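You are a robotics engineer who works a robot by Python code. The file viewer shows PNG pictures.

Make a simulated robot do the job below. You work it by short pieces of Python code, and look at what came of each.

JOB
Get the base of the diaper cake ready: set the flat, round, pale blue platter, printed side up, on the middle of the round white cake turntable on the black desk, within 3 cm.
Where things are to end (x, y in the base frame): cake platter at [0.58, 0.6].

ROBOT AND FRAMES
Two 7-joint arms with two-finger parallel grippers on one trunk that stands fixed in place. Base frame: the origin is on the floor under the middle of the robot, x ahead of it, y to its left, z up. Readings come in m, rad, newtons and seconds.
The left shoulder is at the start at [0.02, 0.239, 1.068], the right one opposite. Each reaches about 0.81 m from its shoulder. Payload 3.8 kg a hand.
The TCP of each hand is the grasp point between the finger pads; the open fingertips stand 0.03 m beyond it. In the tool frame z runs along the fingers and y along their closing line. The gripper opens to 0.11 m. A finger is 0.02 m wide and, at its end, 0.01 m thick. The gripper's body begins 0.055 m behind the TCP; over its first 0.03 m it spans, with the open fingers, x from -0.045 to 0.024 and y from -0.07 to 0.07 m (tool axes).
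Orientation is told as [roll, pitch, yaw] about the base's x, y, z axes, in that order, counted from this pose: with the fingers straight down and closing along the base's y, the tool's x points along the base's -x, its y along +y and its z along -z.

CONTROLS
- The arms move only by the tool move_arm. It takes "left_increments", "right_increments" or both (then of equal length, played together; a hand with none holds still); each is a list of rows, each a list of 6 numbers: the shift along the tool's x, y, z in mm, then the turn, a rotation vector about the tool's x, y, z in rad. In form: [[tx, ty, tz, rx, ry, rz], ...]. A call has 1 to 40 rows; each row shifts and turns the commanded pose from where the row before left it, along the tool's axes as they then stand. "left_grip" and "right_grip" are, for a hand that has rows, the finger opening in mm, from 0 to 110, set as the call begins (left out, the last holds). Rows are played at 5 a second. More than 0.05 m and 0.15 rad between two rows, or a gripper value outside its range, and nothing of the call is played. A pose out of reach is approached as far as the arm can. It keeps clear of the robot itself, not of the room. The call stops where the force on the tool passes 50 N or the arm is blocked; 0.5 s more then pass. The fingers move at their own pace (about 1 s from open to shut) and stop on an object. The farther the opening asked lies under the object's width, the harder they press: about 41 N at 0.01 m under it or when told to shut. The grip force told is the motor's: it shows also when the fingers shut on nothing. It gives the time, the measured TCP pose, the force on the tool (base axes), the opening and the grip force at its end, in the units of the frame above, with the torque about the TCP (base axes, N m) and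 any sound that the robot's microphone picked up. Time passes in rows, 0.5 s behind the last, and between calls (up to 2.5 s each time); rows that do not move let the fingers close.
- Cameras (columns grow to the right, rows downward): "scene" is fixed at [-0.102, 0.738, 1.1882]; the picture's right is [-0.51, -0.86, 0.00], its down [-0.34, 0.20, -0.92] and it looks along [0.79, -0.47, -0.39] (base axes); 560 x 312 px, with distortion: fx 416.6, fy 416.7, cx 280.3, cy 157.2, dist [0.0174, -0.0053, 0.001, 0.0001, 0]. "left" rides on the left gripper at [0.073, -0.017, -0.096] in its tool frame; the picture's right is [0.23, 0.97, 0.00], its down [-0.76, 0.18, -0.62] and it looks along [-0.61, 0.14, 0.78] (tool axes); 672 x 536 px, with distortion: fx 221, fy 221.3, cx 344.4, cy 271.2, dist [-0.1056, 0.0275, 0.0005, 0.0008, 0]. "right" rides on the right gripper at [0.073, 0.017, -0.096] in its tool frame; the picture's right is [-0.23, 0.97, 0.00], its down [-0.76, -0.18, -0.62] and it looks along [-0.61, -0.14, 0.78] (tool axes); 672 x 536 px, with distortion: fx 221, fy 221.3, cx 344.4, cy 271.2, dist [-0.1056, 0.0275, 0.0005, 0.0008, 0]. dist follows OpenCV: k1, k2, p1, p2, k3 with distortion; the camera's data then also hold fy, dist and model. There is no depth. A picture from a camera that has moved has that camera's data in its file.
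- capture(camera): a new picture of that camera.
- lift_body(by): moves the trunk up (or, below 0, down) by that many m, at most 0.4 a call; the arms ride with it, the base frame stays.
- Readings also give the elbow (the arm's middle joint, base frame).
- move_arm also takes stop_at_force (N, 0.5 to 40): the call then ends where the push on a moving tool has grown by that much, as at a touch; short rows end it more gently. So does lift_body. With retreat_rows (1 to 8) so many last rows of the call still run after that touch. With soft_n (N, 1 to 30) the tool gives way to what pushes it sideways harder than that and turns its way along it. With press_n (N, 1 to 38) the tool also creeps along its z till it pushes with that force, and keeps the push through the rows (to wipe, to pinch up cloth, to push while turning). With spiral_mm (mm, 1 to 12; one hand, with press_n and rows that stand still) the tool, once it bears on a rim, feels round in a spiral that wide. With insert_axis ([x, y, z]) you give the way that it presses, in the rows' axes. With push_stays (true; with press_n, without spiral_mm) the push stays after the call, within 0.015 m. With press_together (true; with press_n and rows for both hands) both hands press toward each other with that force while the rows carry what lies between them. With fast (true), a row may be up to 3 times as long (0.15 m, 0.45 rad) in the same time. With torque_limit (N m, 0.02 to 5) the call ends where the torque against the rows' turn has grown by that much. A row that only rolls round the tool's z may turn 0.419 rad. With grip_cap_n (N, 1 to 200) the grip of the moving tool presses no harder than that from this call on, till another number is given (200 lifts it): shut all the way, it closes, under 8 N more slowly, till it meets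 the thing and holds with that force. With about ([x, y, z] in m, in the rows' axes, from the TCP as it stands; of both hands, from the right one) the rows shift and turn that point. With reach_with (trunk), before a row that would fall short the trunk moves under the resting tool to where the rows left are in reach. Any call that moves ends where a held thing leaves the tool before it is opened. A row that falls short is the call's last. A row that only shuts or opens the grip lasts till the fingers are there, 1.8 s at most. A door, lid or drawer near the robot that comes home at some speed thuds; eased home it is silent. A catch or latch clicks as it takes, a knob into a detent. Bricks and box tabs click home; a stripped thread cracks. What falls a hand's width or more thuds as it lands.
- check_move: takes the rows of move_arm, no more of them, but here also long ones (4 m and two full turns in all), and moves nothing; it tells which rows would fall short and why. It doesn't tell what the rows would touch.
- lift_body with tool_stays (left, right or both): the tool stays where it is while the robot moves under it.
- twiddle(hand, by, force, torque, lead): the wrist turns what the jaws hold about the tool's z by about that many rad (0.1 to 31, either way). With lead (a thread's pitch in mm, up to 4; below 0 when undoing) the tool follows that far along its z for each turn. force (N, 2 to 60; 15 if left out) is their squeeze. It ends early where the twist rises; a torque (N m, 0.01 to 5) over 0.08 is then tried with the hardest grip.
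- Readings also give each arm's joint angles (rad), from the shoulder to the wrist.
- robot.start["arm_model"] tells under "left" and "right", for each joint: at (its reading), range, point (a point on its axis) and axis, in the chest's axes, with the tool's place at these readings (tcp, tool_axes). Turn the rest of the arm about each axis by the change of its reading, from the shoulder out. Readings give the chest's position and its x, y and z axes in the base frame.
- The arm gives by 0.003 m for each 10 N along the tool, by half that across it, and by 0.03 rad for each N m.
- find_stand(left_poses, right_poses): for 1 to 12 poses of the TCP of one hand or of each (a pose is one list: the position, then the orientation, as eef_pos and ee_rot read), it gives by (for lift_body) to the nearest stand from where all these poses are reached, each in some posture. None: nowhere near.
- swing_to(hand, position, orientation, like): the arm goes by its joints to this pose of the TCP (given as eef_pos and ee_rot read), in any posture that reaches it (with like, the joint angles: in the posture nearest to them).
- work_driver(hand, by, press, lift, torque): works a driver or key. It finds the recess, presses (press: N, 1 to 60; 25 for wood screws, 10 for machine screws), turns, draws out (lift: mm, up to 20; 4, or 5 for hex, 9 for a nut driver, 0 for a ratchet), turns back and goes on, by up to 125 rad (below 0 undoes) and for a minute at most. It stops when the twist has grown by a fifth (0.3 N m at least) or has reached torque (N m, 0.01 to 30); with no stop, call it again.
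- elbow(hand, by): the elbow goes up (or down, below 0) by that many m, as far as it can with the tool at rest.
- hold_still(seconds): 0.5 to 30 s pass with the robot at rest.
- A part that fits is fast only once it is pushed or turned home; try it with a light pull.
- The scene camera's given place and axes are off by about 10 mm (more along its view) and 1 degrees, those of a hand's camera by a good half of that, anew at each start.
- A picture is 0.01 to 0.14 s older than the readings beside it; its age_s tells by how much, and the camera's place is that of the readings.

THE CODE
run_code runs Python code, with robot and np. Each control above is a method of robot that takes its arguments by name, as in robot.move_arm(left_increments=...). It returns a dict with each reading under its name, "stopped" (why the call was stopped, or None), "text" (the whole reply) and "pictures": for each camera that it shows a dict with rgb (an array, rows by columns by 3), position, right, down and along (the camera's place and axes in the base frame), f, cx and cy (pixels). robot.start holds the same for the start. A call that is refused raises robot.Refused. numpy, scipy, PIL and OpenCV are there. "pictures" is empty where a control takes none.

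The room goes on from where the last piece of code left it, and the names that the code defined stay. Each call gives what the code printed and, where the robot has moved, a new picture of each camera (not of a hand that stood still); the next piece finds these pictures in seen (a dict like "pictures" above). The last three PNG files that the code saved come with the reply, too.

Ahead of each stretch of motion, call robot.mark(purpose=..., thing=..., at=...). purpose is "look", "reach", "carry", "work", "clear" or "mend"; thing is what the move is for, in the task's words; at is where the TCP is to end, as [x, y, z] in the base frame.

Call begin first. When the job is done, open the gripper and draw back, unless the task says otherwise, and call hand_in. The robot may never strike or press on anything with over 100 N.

Request:
begin()

```text
The code runs in /workdir/runs/start0.
t: 0.0
left_eef_pos: [0.3553, 0.4471, 1.0464]
left_ee_rot: [0.0, 0.001, -0.002]
left_ft_force: [-0.3, 0.4, 0.1]
left_moment: [0.0, -0.03, 0.0]
left_finger_gap: 0.11
left_grasp_force: 0.1
left_joint angles: [-0.154, 1.998, 0.349, 1.815, 2.025, -1.628, 0.367]
left_elbow: [0.0711, 0.5281, 1.2051]
right_eef_pos: [0.4225, 0.0193, 0.9514]
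right_ee_rot: [-0.002, 0.0, 0.001]
right_ft_force: [-0.1, 0.1, -0.5]
right_moment: [-0.02, 0.01, -0.02]
right_finger_gap: 0.1098
right_grasp_force: 0.1
right_joint angles: [1.559, 0.155, -1.328, 1.559, -1.587, 1.812, -1.742]
right_elbow: [0.3448, -0.2586, 1.0706]
trunk travel left (down, up): [-0.165, 0.405]
chest position: [0.0008, 0.0, 1.0674]
chest axes: [[1.0, 0.0, 0.0], [0.0, 1.0, 0.0], [0.0, 0.0, 1.0]]
at 0 s; pictures: scene, right, left
```

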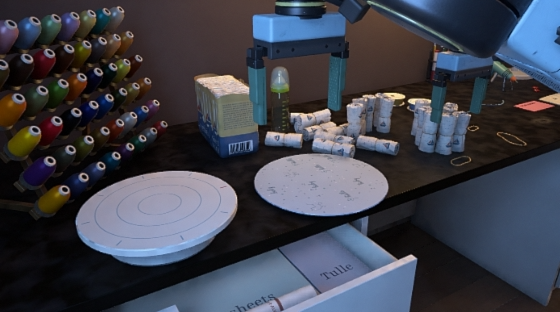

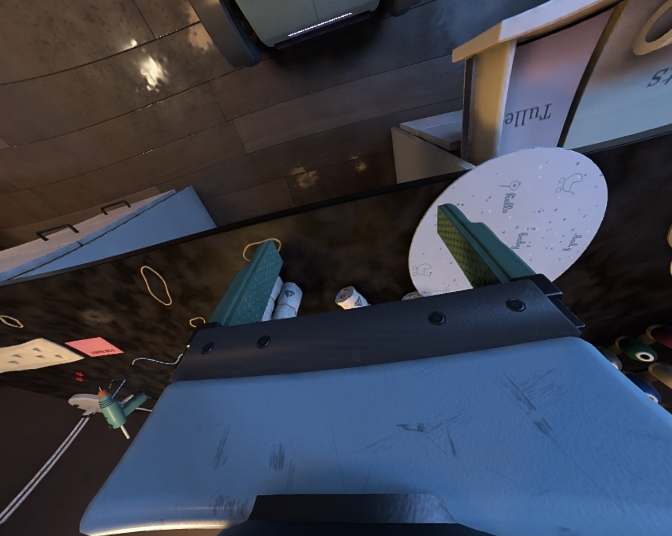

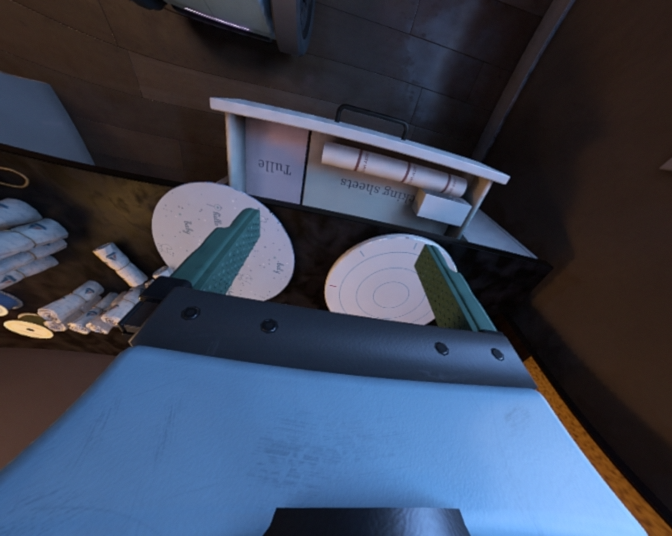

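```python
from PIL import Image
import cv2
S=robot.start
print(S.keys())
for k,v in S.items():
    if k not in('pictures',): print(k, v)
for c,p in S['pictures'].items():
    print(c,{k:v for k,v in p.items() if k!='rgb'})
    im=Image.fromarray(p['rgb']); s=3 if c=='scene' else 2
    im.resize((im.width*s,im.height*s),Image.LANCZOS).save(f'{c}0.png')
```

```text
dict_keys(['stopped', 'text', 't', 'left_eef_pos', 'left_ee_rot', 'left_ft_force', 'left_moment', 'left_finger_gap', 'left_grasp_force', 'left_joint angles', 'left_elbow', 'right_eef_pos', 'right_ee_rot', 'right_ft_force', 'right_moment', 'right_finger_gap', 'right_grasp_force', 'right_joint angles', 'right_elbow', 'trunk travel left (down, up)', 'chest position', 'chest axes', 'pictures', 'arm_model'])
stopped None
text t: 0.0
left_eef_pos: [0.3553, 0.4471, 1.0464]
left_ee_rot: [0.0, 0.001, -0.002]
left_ft_force: [-0.3, 0.4, 0.1]
left_moment: [0.0, -0.03, 0.0]
left_finger_gap: 0.11
left_grasp_force: 0.1
left_joint angles: [-0.154, 1.998, 0.349, 1.815, 2.025, -1.628, 0.367]
left_elbow: [0.0711, 0.5281, 1.2051]
right_eef_pos: [0.4225, 0.0193, 0.9514]
right_ee_rot: [-0.002, 0.0, 0.001]
right_ft_force: [-0.1, 0.1, -0.5]
right_moment: [-0.02, 0.01, -0.02]
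right_finger_gap: 0.1098
right_grasp_force: 0.1
right_joint angles: [1.559, 0.155, -1.328, 1.559, -1.587, 1.812, -1.742]
right_elbow: [0.3448, -0.2586, 1.0706]
trunk travel left (down, up): [-0.165, 0.405]
chest position: [0.0008, 0.0, 1.0674]
chest axes: [[1.0, 0.0, 0.0], [0.0, 1.0, 0.0], [0.0, 0.0, 1.0]]
t 0.0
left_eef_pos [0.3553, 0.4471, 1.0464]
left_ee_rot [0.0, 0.001, -0.002]
left_ft_force [-0.3, 0.4, 0.1]
left_moment [0.0, -0.03, 0.0]
left_finger_gap 0.11
left_grasp_force 0.1
left_joint angles [-0.154, 1.998, 0.349, 1.815, 2.025, -1.628, 0.367]
left_elbow [0.0711, 0.5281, 1.2051]
right_eef_pos [0.4225, 0.0193, 0.9514]
right_ee_rot [-0.002, 0.0, 0.001]
right_ft_force [-0.1, 0.1, -0.5]
right_moment [-0.02, 0.01, -0.02]
right_finger_gap 0.1098
right_grasp_force 0.1
right_joint angles [1.559, 0.155, -1.328, 1.559, -1.587, 1.812, -1.742]
right_elbow [0.3448, -0.2586, 1.0706]
trunk travel left (down, up) [-0.165, 0.405]
chest position [0.0008, 0.0, 1.0674]
chest axes [[1.0, 0.0, 0.0], [0.0, 1.0, 0.0], [0.0, 0.0, 1.0]]
arm_model {'left': {'at': [-0.15376, 1.99893, 0.34837, 1.81602, 2.02441, -1.62909, 0.36722], 'range': [[-1.15192, 2.96706], [-0.40143, 2.56563], [-2.56563, 2.56563], [0.03491, 2.51327], [-2.86234, 2.86234], [-2.00713, 2.00713], [-3.00197, 3.00197]], 'point': [[0.02, 0.1698, 0.0], [0.02, 0.2388, 0.0], [0.0262, 0.3268, 0.0397], [0.0694, 0.5279, 0.1371], [0.167, 0.5189, 0.1556], [0.3555, 0.4464, 0.1674], [0.3555, 0.4464, 0.1124]], 'axis': [[0.0, -1.0, 0.0], [0.9882, 0.0, -0.1532], [-0.0636, -0.9097, -0.4103], [0.2063, 0.3903, -0.8973], [-0.9318, 0.3583, -0.0583], [-0.3589, -0.9334, -0.0001], [-0.0001, 0.0, 1.0]], 'slides': [False, False, False, False, False, False, False], 'tcp': [0.3555, 0.4464, -0.0226], 'tool_axes': [[-1.0, -0.0001, -0.0001], [-0.0001, 1.0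, 0.0], [0.0001, 0.0, -1.0]]}, 'right': {'at': [1.5584, 0.15568, -1.32802, 1.55928, -1.58616, 1.81148, -1.74149], 'range': [[-1.15192, 2.96706], [-0.40143, 2.56563], [-2.56563, 2.56563], [0.03491, 2.51327], [-2.86234, 2.86234], [-2.00713, 2.00713], [-3.00197, 3.00197]], 'point': [[0.02, -0.1698, 0.0], [0.02, -0.2388, 0.0], [0.1155, -0.2538, -0.0012], [0.343, -0.2604, 0.0031], [0.3879, -0.1742, 0.0254], [0.4213, 0.0195, 0.0736], [0.4212, 0.0195, 0.0186]], 'axis': [[0.0, -1.0, 0.0], [-0.0124, 0.0, -0.9999], [0.9878, -0.1551, -0.0122], [-0.0253, -0.2375, 0.971], [0.1649, 0.9571, 0.2384], [-0.9855, 0.1698, 0.0001], [-0.0001, 0.0001, -1.0]], 'slides': [False, False, False, False, False, False, False], 'tcp': [0.4212, 0.0195, -0.1164], 'tool_axes': [[-1.0, -0.0001, 0.0001], [-0.0001, 1.0, 0.0001], [-0.0001, 0.0001, -1.0]]}}
scene {'position': array([-0.102 ,  0.738 ,  1.1882]), 'right': array([-0.5113, -0.8594,  0.    ]), 'down': array([-0.3353,  0.1994, -0.9208]), 'along': array([ 0.7913, -0.4708, -0.3901]), 'f': 416.6, 'cx': 280.3, 'cy': 157.2, 'fy': 416.7, 'dist': array([ 0.0174, -0.0053,  0.001 ,  0.0001,  0.    ]), 'model': 'radial', 'age_s': 0.089}
right {'position': array([0.3494, 0.0373, 1.0473]), 'right': array([ 2.260e-01,  9.741e-01, -3.000e-04]), 'down': array([ 0.7608, -0.1764,  0.6246]), 'along': array([ 0.6085, -0.1415, -0.7809]), 'f': 221.0, 'cx': 344.4, 'cy': 271.2, 'fy': 221.3, 'dist': array([-0.1056,  0.0275,  0.0005,  0.0008,  0.    ]), 'model': 'radial', 'age_s': 0.063}
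left {'position': array([0.2818, 0.4299, 1.1407]), 'right': array([-2.281e-01,  9.736e-01,  5.000e-04]), 'down': array([0.7614, 0.1781, 0.6233]), 'along': array([ 0.6068,  0.1426, -0.782 ]), 'f': 221.0, 'cx': 344.4, 'cy': 271.2, 'fy': 221.3, 'dist': array([-0.1056,  0.0275,  0.0005,  0.0008,  0.    ]), 'model': 'radial', 'age_s': 0.08}
at 0 s; pictures: scene0.png, right0.png, left0.png
```

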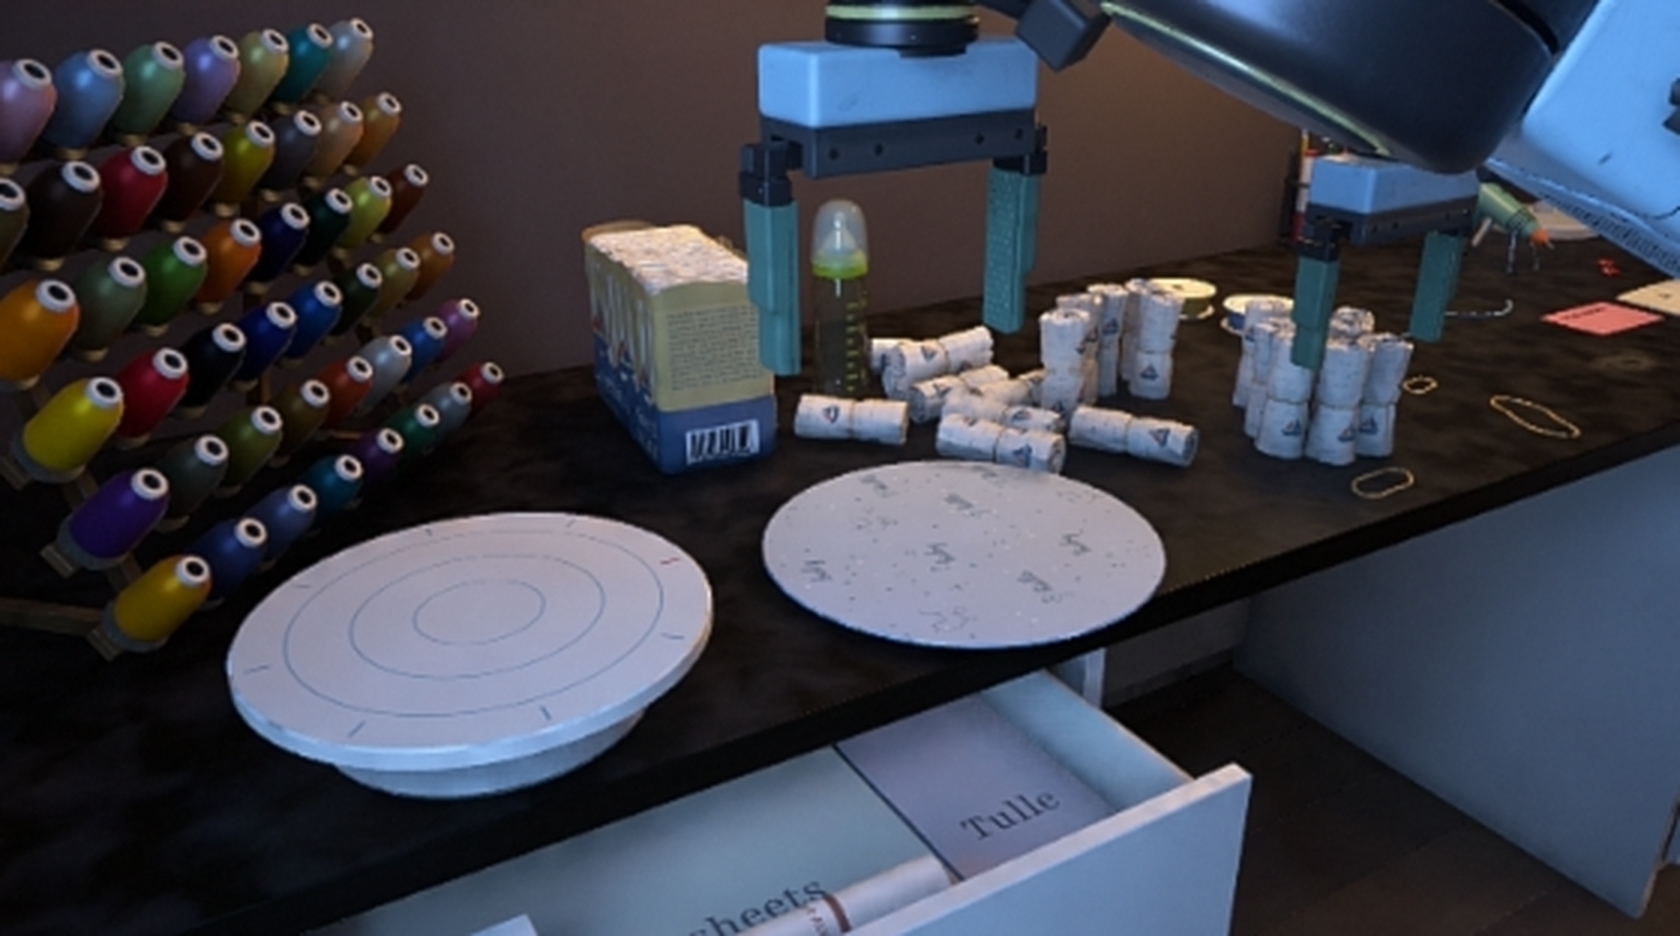

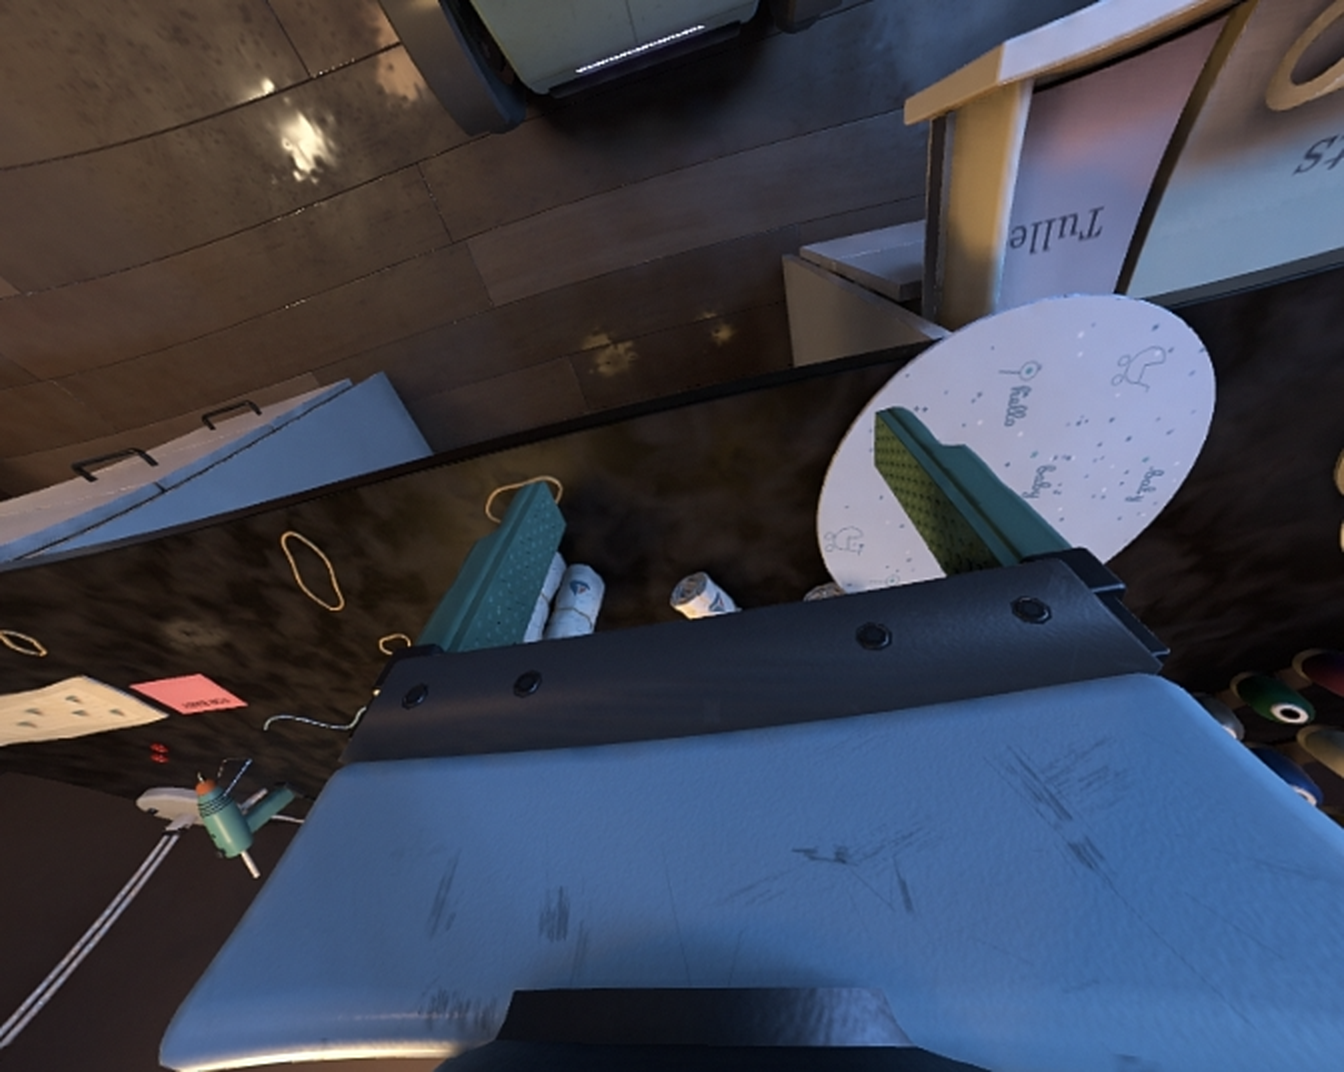

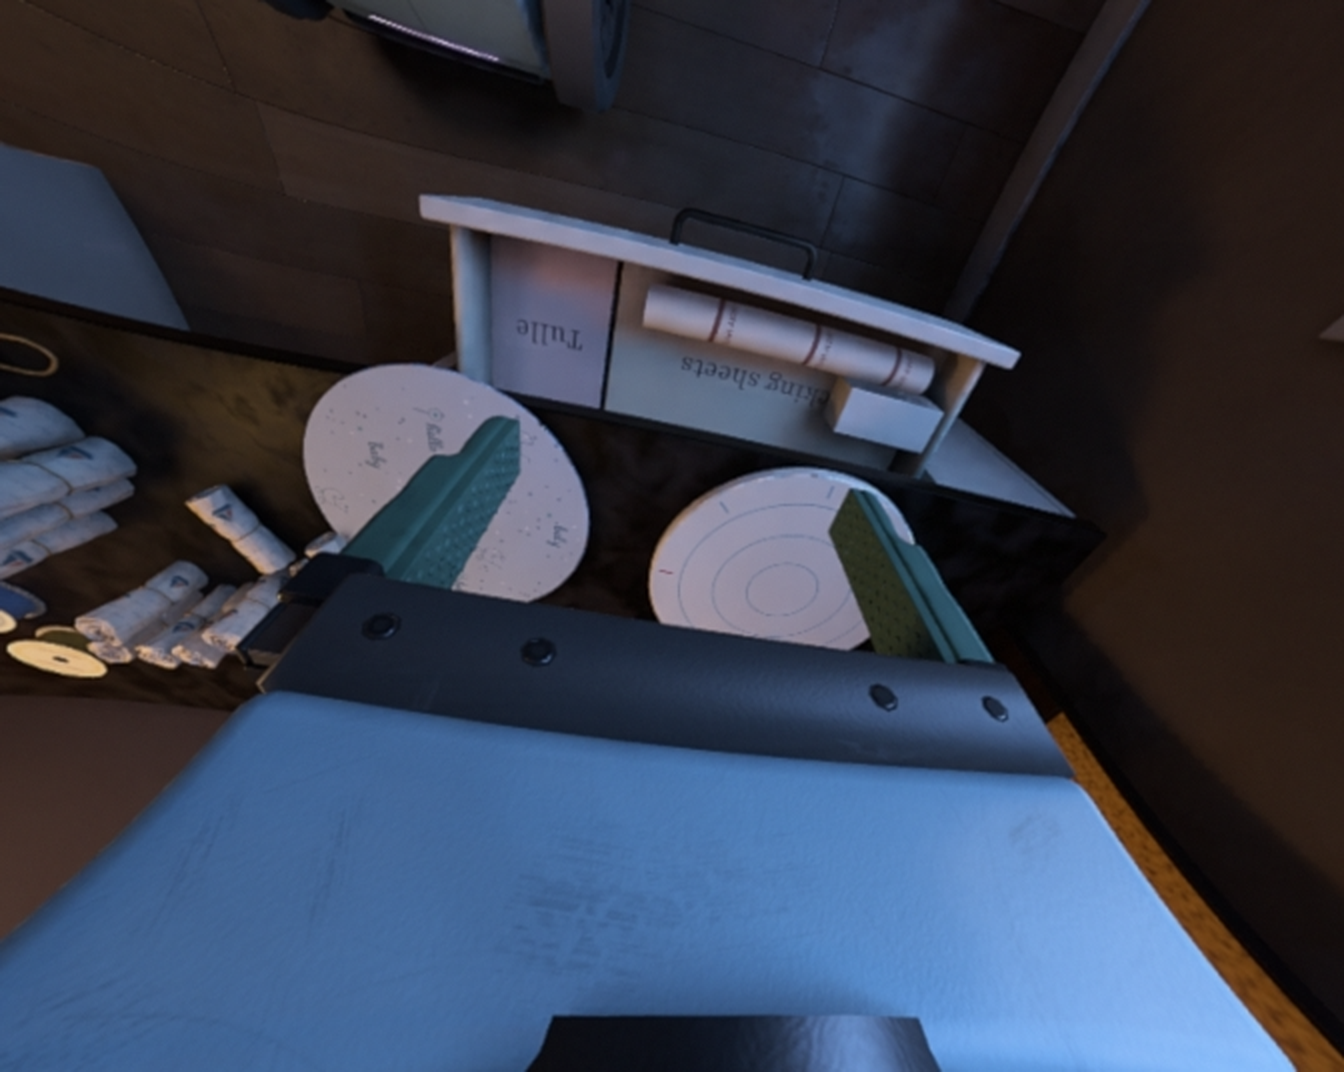

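```python
from scipy.optimize import least_squares
from scipy.spatial.transform import Rotation as Rot
P=S['pictures']
def Kof(p): return np.array([[p['f'],0,p['cx']],[0,p['fy'],p['cy']],[0,0,1.]])
def Rof(p):
    M=np.stack([p['right'],p['down'],p['along']],1)
    u,_,vt=np.linalg.svd(M); return u@vt
def rays(p,uv):
    uv=np.array(uv,float).reshape(-1,1,2)
    n=cv2.undistortPointsIter(uv,Kof(p),np.array(p['dist'],float),None,None,(cv2.TERM_CRITERIA_COUNT|cv2.TERM_CRITERIA_EPS,100,1e-9)).reshape(-1,2)
    d=np.c_[n,np.ones(len(n))]@Rof(p).T
    return d/np.linalg.norm(d,axis=1,keepdims=True)
def onz(p,uv,z):
    d=rays(p,uv); o=np.array(p['position']); return o+d*((z-o[2])/d[:,2])[:,None]
def proj(p,X):
    X=np.array(X,float).reshape(-1,3); c=(X-p['position'])@Rof(p)
    return cv2.projectPoints(c,np.zeros(3),np.zeros(3),Kof(p),np.array(p['dist'],float))[0].reshape(-1,2)
def tri(obs):
    A=np.zeros((3,3));b=np.zeros(3);L=[]
    for p,uv in obs:
        d=rays(p,[uv])[0];M=np.eye(3)-np.outer(d,d);A+=M;b+=M@p['position'];L.append((M,p['position']))
    X=np.linalg.solve(A,b);return X,[round(float(np.linalg.norm(M@(X-o))),4) for M,o in L]
def crop(p,box,s,name,gamma=1.0):
    a=p['rgb'] if isinstance(p,dict) else p
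    a=(255*(a/255.)**gamma).astype(np.uint8)
    im=Image.fromarray(a).crop(box); im.resize((im.width*s,im.height*s),Image.BICUBIC).save(name)
crop(P['scene'],(230,130,440,312),7,'a.png',0.6)
crop(P['right'],(380,0,672,310),5,'b.png',0.6)
crop(P['left'],(130,80,340,310),6,'c.png',0.6)
```

```text
at 0 s; pictures: a.png, b.png, c.png
```

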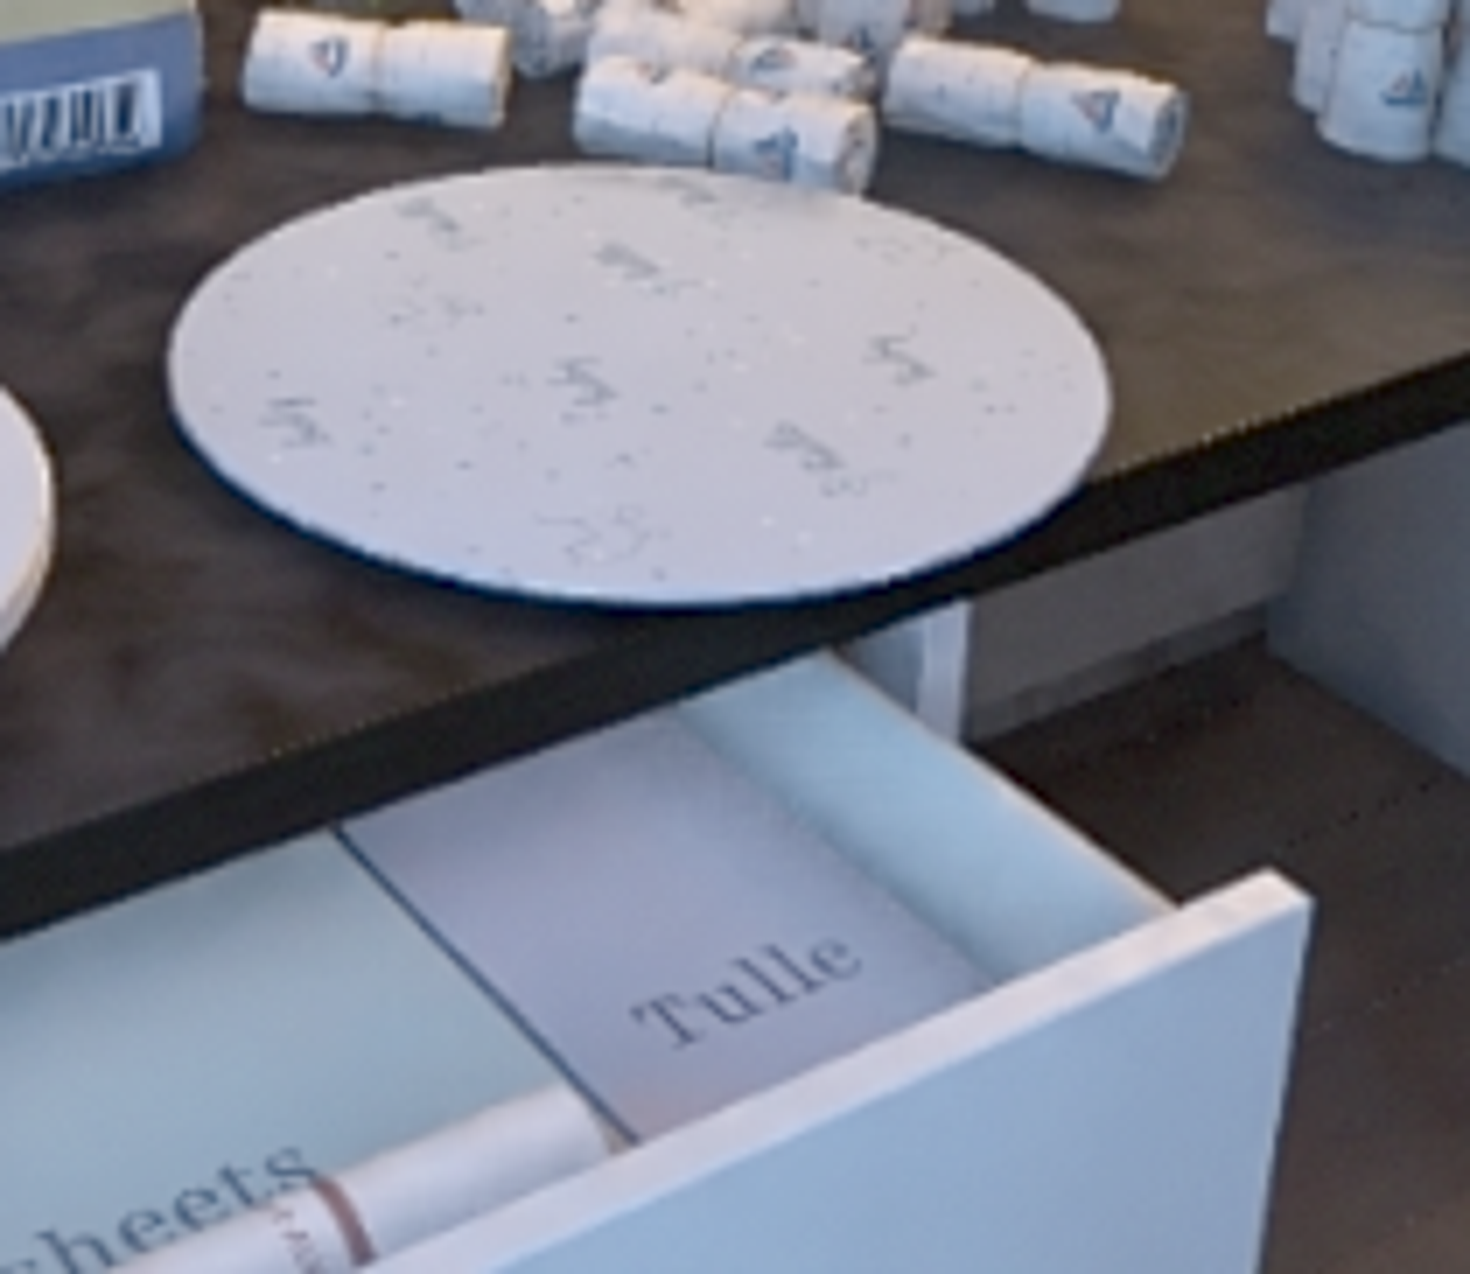

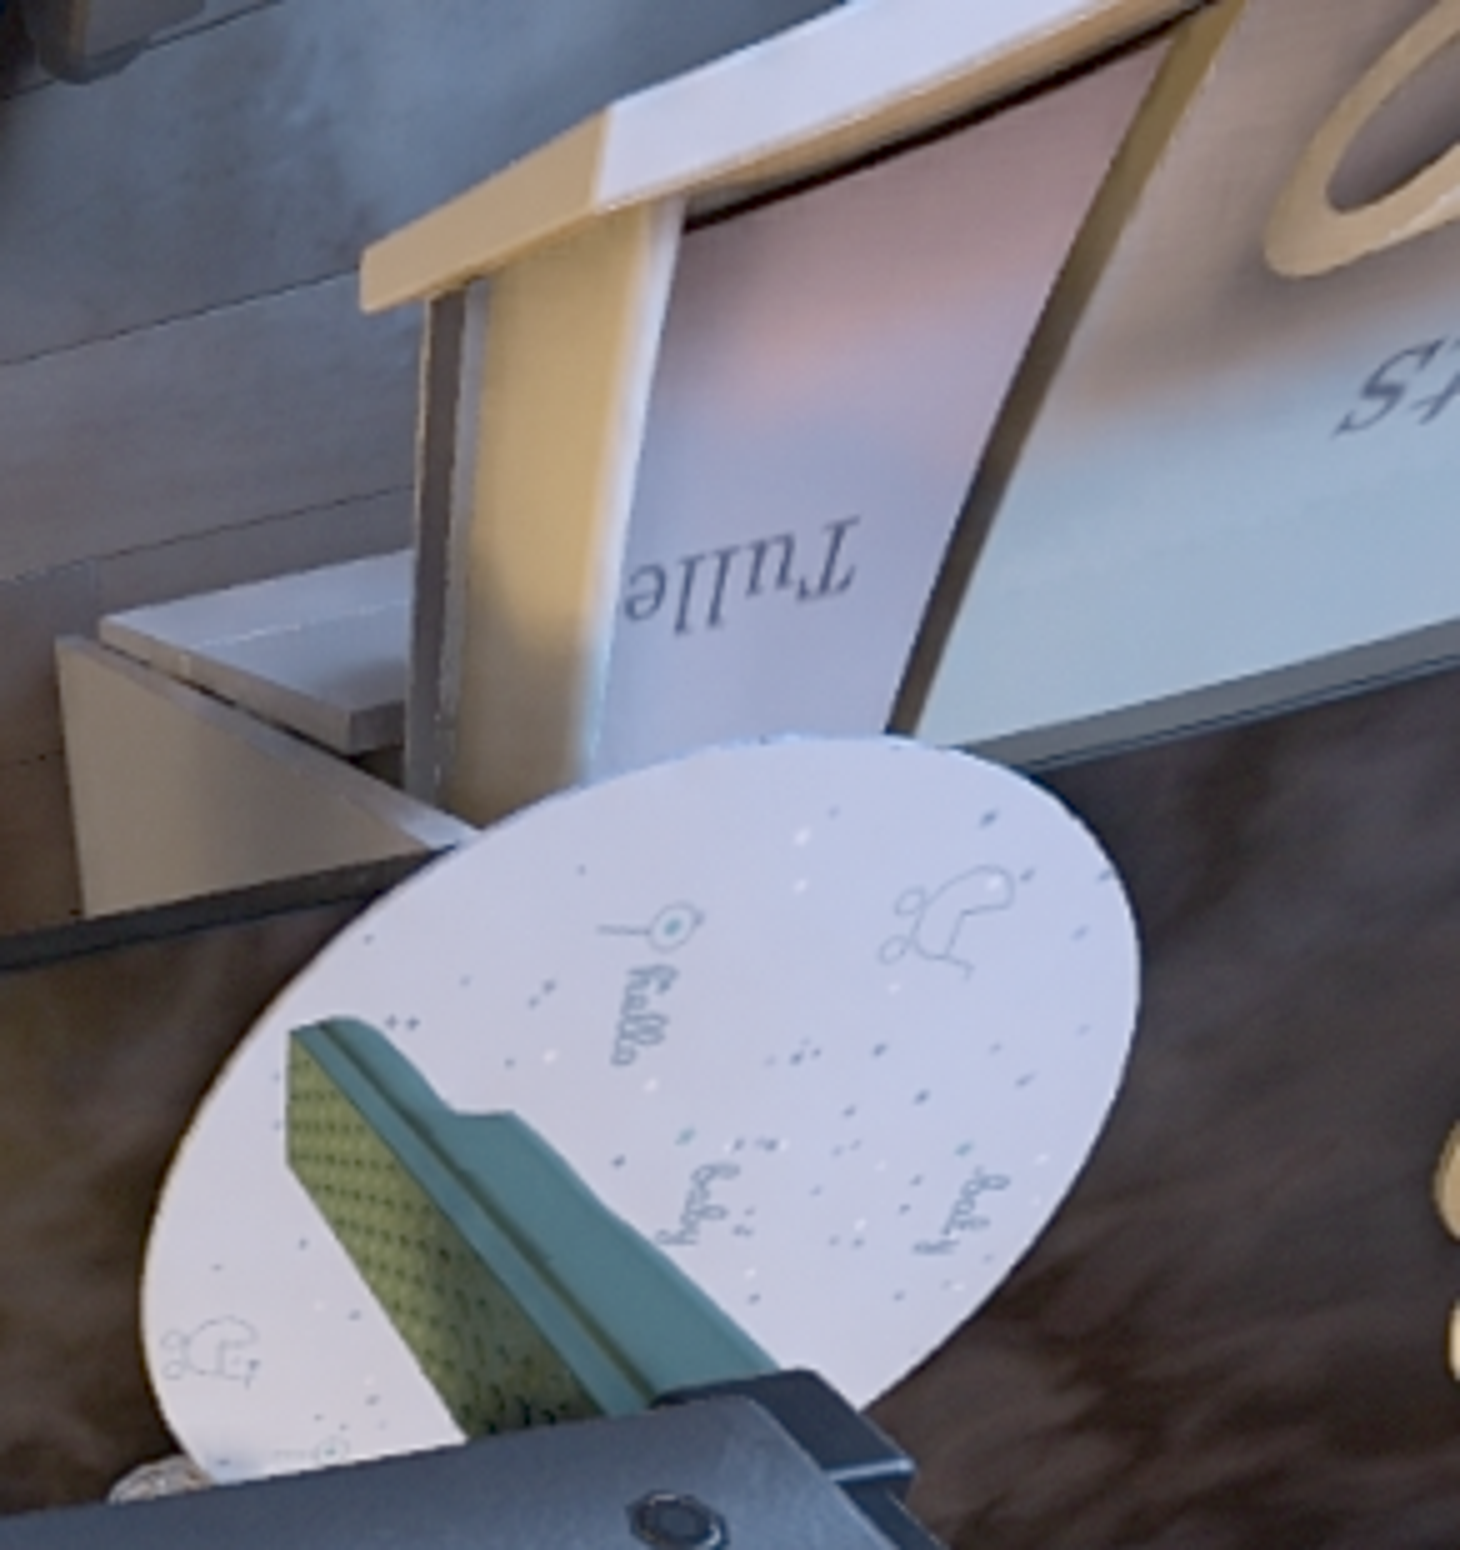

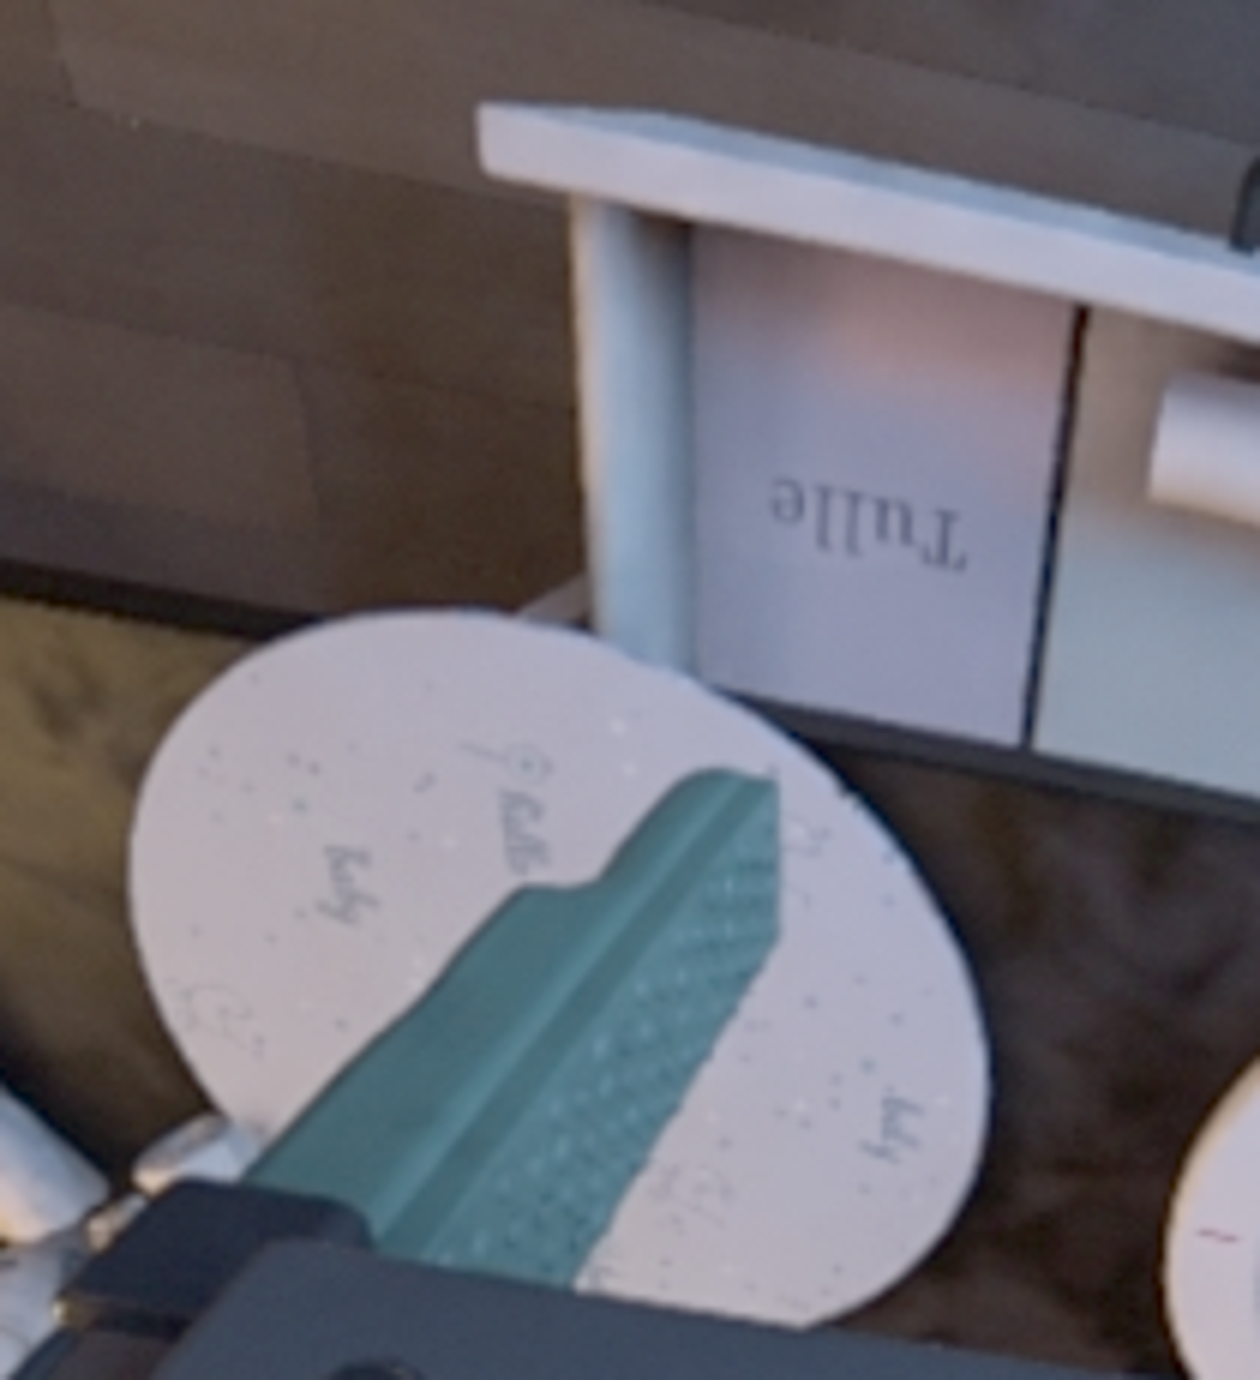

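```python
from scipy.ndimage import map_coordinates, gaussian_filter
def A(u,v): return (230+(u+.5)/7-.5,130+(v+.5)/7-.5)
def B(u,v): return (380+(u+.5)/5-.5,(v+.5)/5-.5)
def C(u,v): return (130+(u+.5)/6-.5,80+(v+.5)/6-.5)
pts={
'rattle':{'scene':A(845,482),'right':B(673,927),'left':C(528,765)},
'white1':{'scene':A(768,521),'right':B(800,885),'left':C(628,770)},
'white2':{'scene':A(805,538),'right':B(800,836),'left':C(617,726)},
'babyL':{'scene':A(297,425),'right':B(968,1210),'left':C(893,1135)},
'green':{'scene':A(372,447),'right':B(964,1149),'left':C(868,1065)},
'drawer_out':{'scene':A(1312,900),'right':B(611,107),'left':C(479,105)},
'drawer_in':{'scene':A(1270,868),'right':B(594,211),'left':C(484,172)},
}
for k,o in pts.items():
    print(k,*tri([(P[c],uv) for c,uv in o.items()]), tri([(P[c],uv) for c,uv in o.items() if c!='scene'])[0])
def refine(p,uv,c,w=2.5):
    g=gaussian_filter(p['rgb'].astype(float).mean(2),0.6); out=[]
    for q in np.array(uv):
        n=q-c; n/=np.linalg.norm(n); t=np.arange(-w,w+.01,.1)
        v=map_coordinates(g,[q[1]+t*n[1],q[0]+t*n[0]],order=3); d=np.gradient(v)
        out.append(q+n*t[np.argmin(d)])
    return np.array(out)
rim={'scene':[A(*q) for q in [(168,365),(200,295),(300,228),(440,180),(600,165),(950,235),(1060,305),(1112,400),(1070,490),(950,560),(820,592),(680,602),(520,587),(380,550),(250,487),(190,425)]],
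'right':[B(*q) for q in [(175,1440),(143,1300),(190,1125),(280,995),(400,885),(1040,782),(1115,870),(1140,980),(1110,1110),(1030,1245),(900,1385)]],
'left':[C(*q) for q in [(200,1080),(150,970),(130,860),(165,730),(250,655),(350,617),(450,609),(800,745),(900,850),(970,980),(990,1100),(945,1230),(850,1305)]]}
rim={c:refine(P[c],v,np.mean(v,0),1.5) for c,v in rim.items()}
def circ(X):
    r=least_squares(lambda q:np.hypot(X[:,0]-q[0],X[:,1]-q[1])-q[2],[X[:,0].mean(),X[:,1].mean(),.15]);return r.x.round(4),r.fun.std().round(4)
for z in(.74,.76,.78,.8):
    print(z,[circ(onz(P[c],v,z)) for c,v in rim.items()])
crop(P['scene'],(60,150,260,312),7,'a.png',0.6)
crop(P['left'],(310,90,570,340),6,'b.png',0.6)
crop(P['right'],(0,140,460,350),3,'c.png',0.5)
```

```text
rattle [0.47543644 0.23373078 0.77268071] [0.0068, 0.0022, 0.0077] [0.47981275 0.23766488 0.76383376]
white1 [0.47078578 0.26529479 0.77200263] [0.0059, 0.0019, 0.0068] [0.47455469 0.26927928 0.76468665]
white2 [0.45801454 0.26216925 0.771455  ] [0.0062, 0.0019, 0.007] [0.4616325  0.26623947 0.76373758]
babyL [0.5888619  0.35273179 0.77381229] [0.0051, 0.0036, 0.0066] [0.59471273 0.35766625 0.76659031]
green [0.56307055 0.34172528 0.77375498] [0.0058, 0.0032, 0.007] [0.56897716 0.34702647 0.76509282]
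drawer_out [0.31216378 0.21276507 0.72334907] [0.0077, 0.0023, 0.0066] [0.31411001 0.21641406 0.716823  ]
drawer_in [0.32690661 0.21272383 0.72414776] [0.008, 0.0021, 0.0069] [0.32916438 0.21651757 0.71746788]
0.74 [(array([0.6366, 0.1857, 0.1655]), np.float64(0.0025)), (array([0.6033, 0.2558, 0.1622]), np.float64(0.0009)), (array([0.6049, 0.2274, 0.1596]), np.float64(0.0008))]
0.76 [(array([0.6036, 0.2104, 0.1581]), np.float64(0.0024)), (array([0.5868, 0.2416, 0.1516]), np.float64(0.0008)), (array([0.5888, 0.2375, 0.1516]), np.float64(0.0008))]
0.78 [(array([0.5706, 0.235 , 0.1507]), np.float64(0.0022)), (array([0.5703, 0.2274, 0.1411]), np.float64(0.0008)), (array([0.5727, 0.2476, 0.1437]), np.float64(0.0007))]
0.8 [(array([0.5377, 0.2596, 0.1433]), np.float64(0.0021)), (array([0.5538, 0.2131, 0.1305]), np.float64(0.0007)), (array([0.5566, 0.2577, 0.1357]), np.float64(0.0007))]
at 0 s; pictures: a.png, b.png, c.png
```

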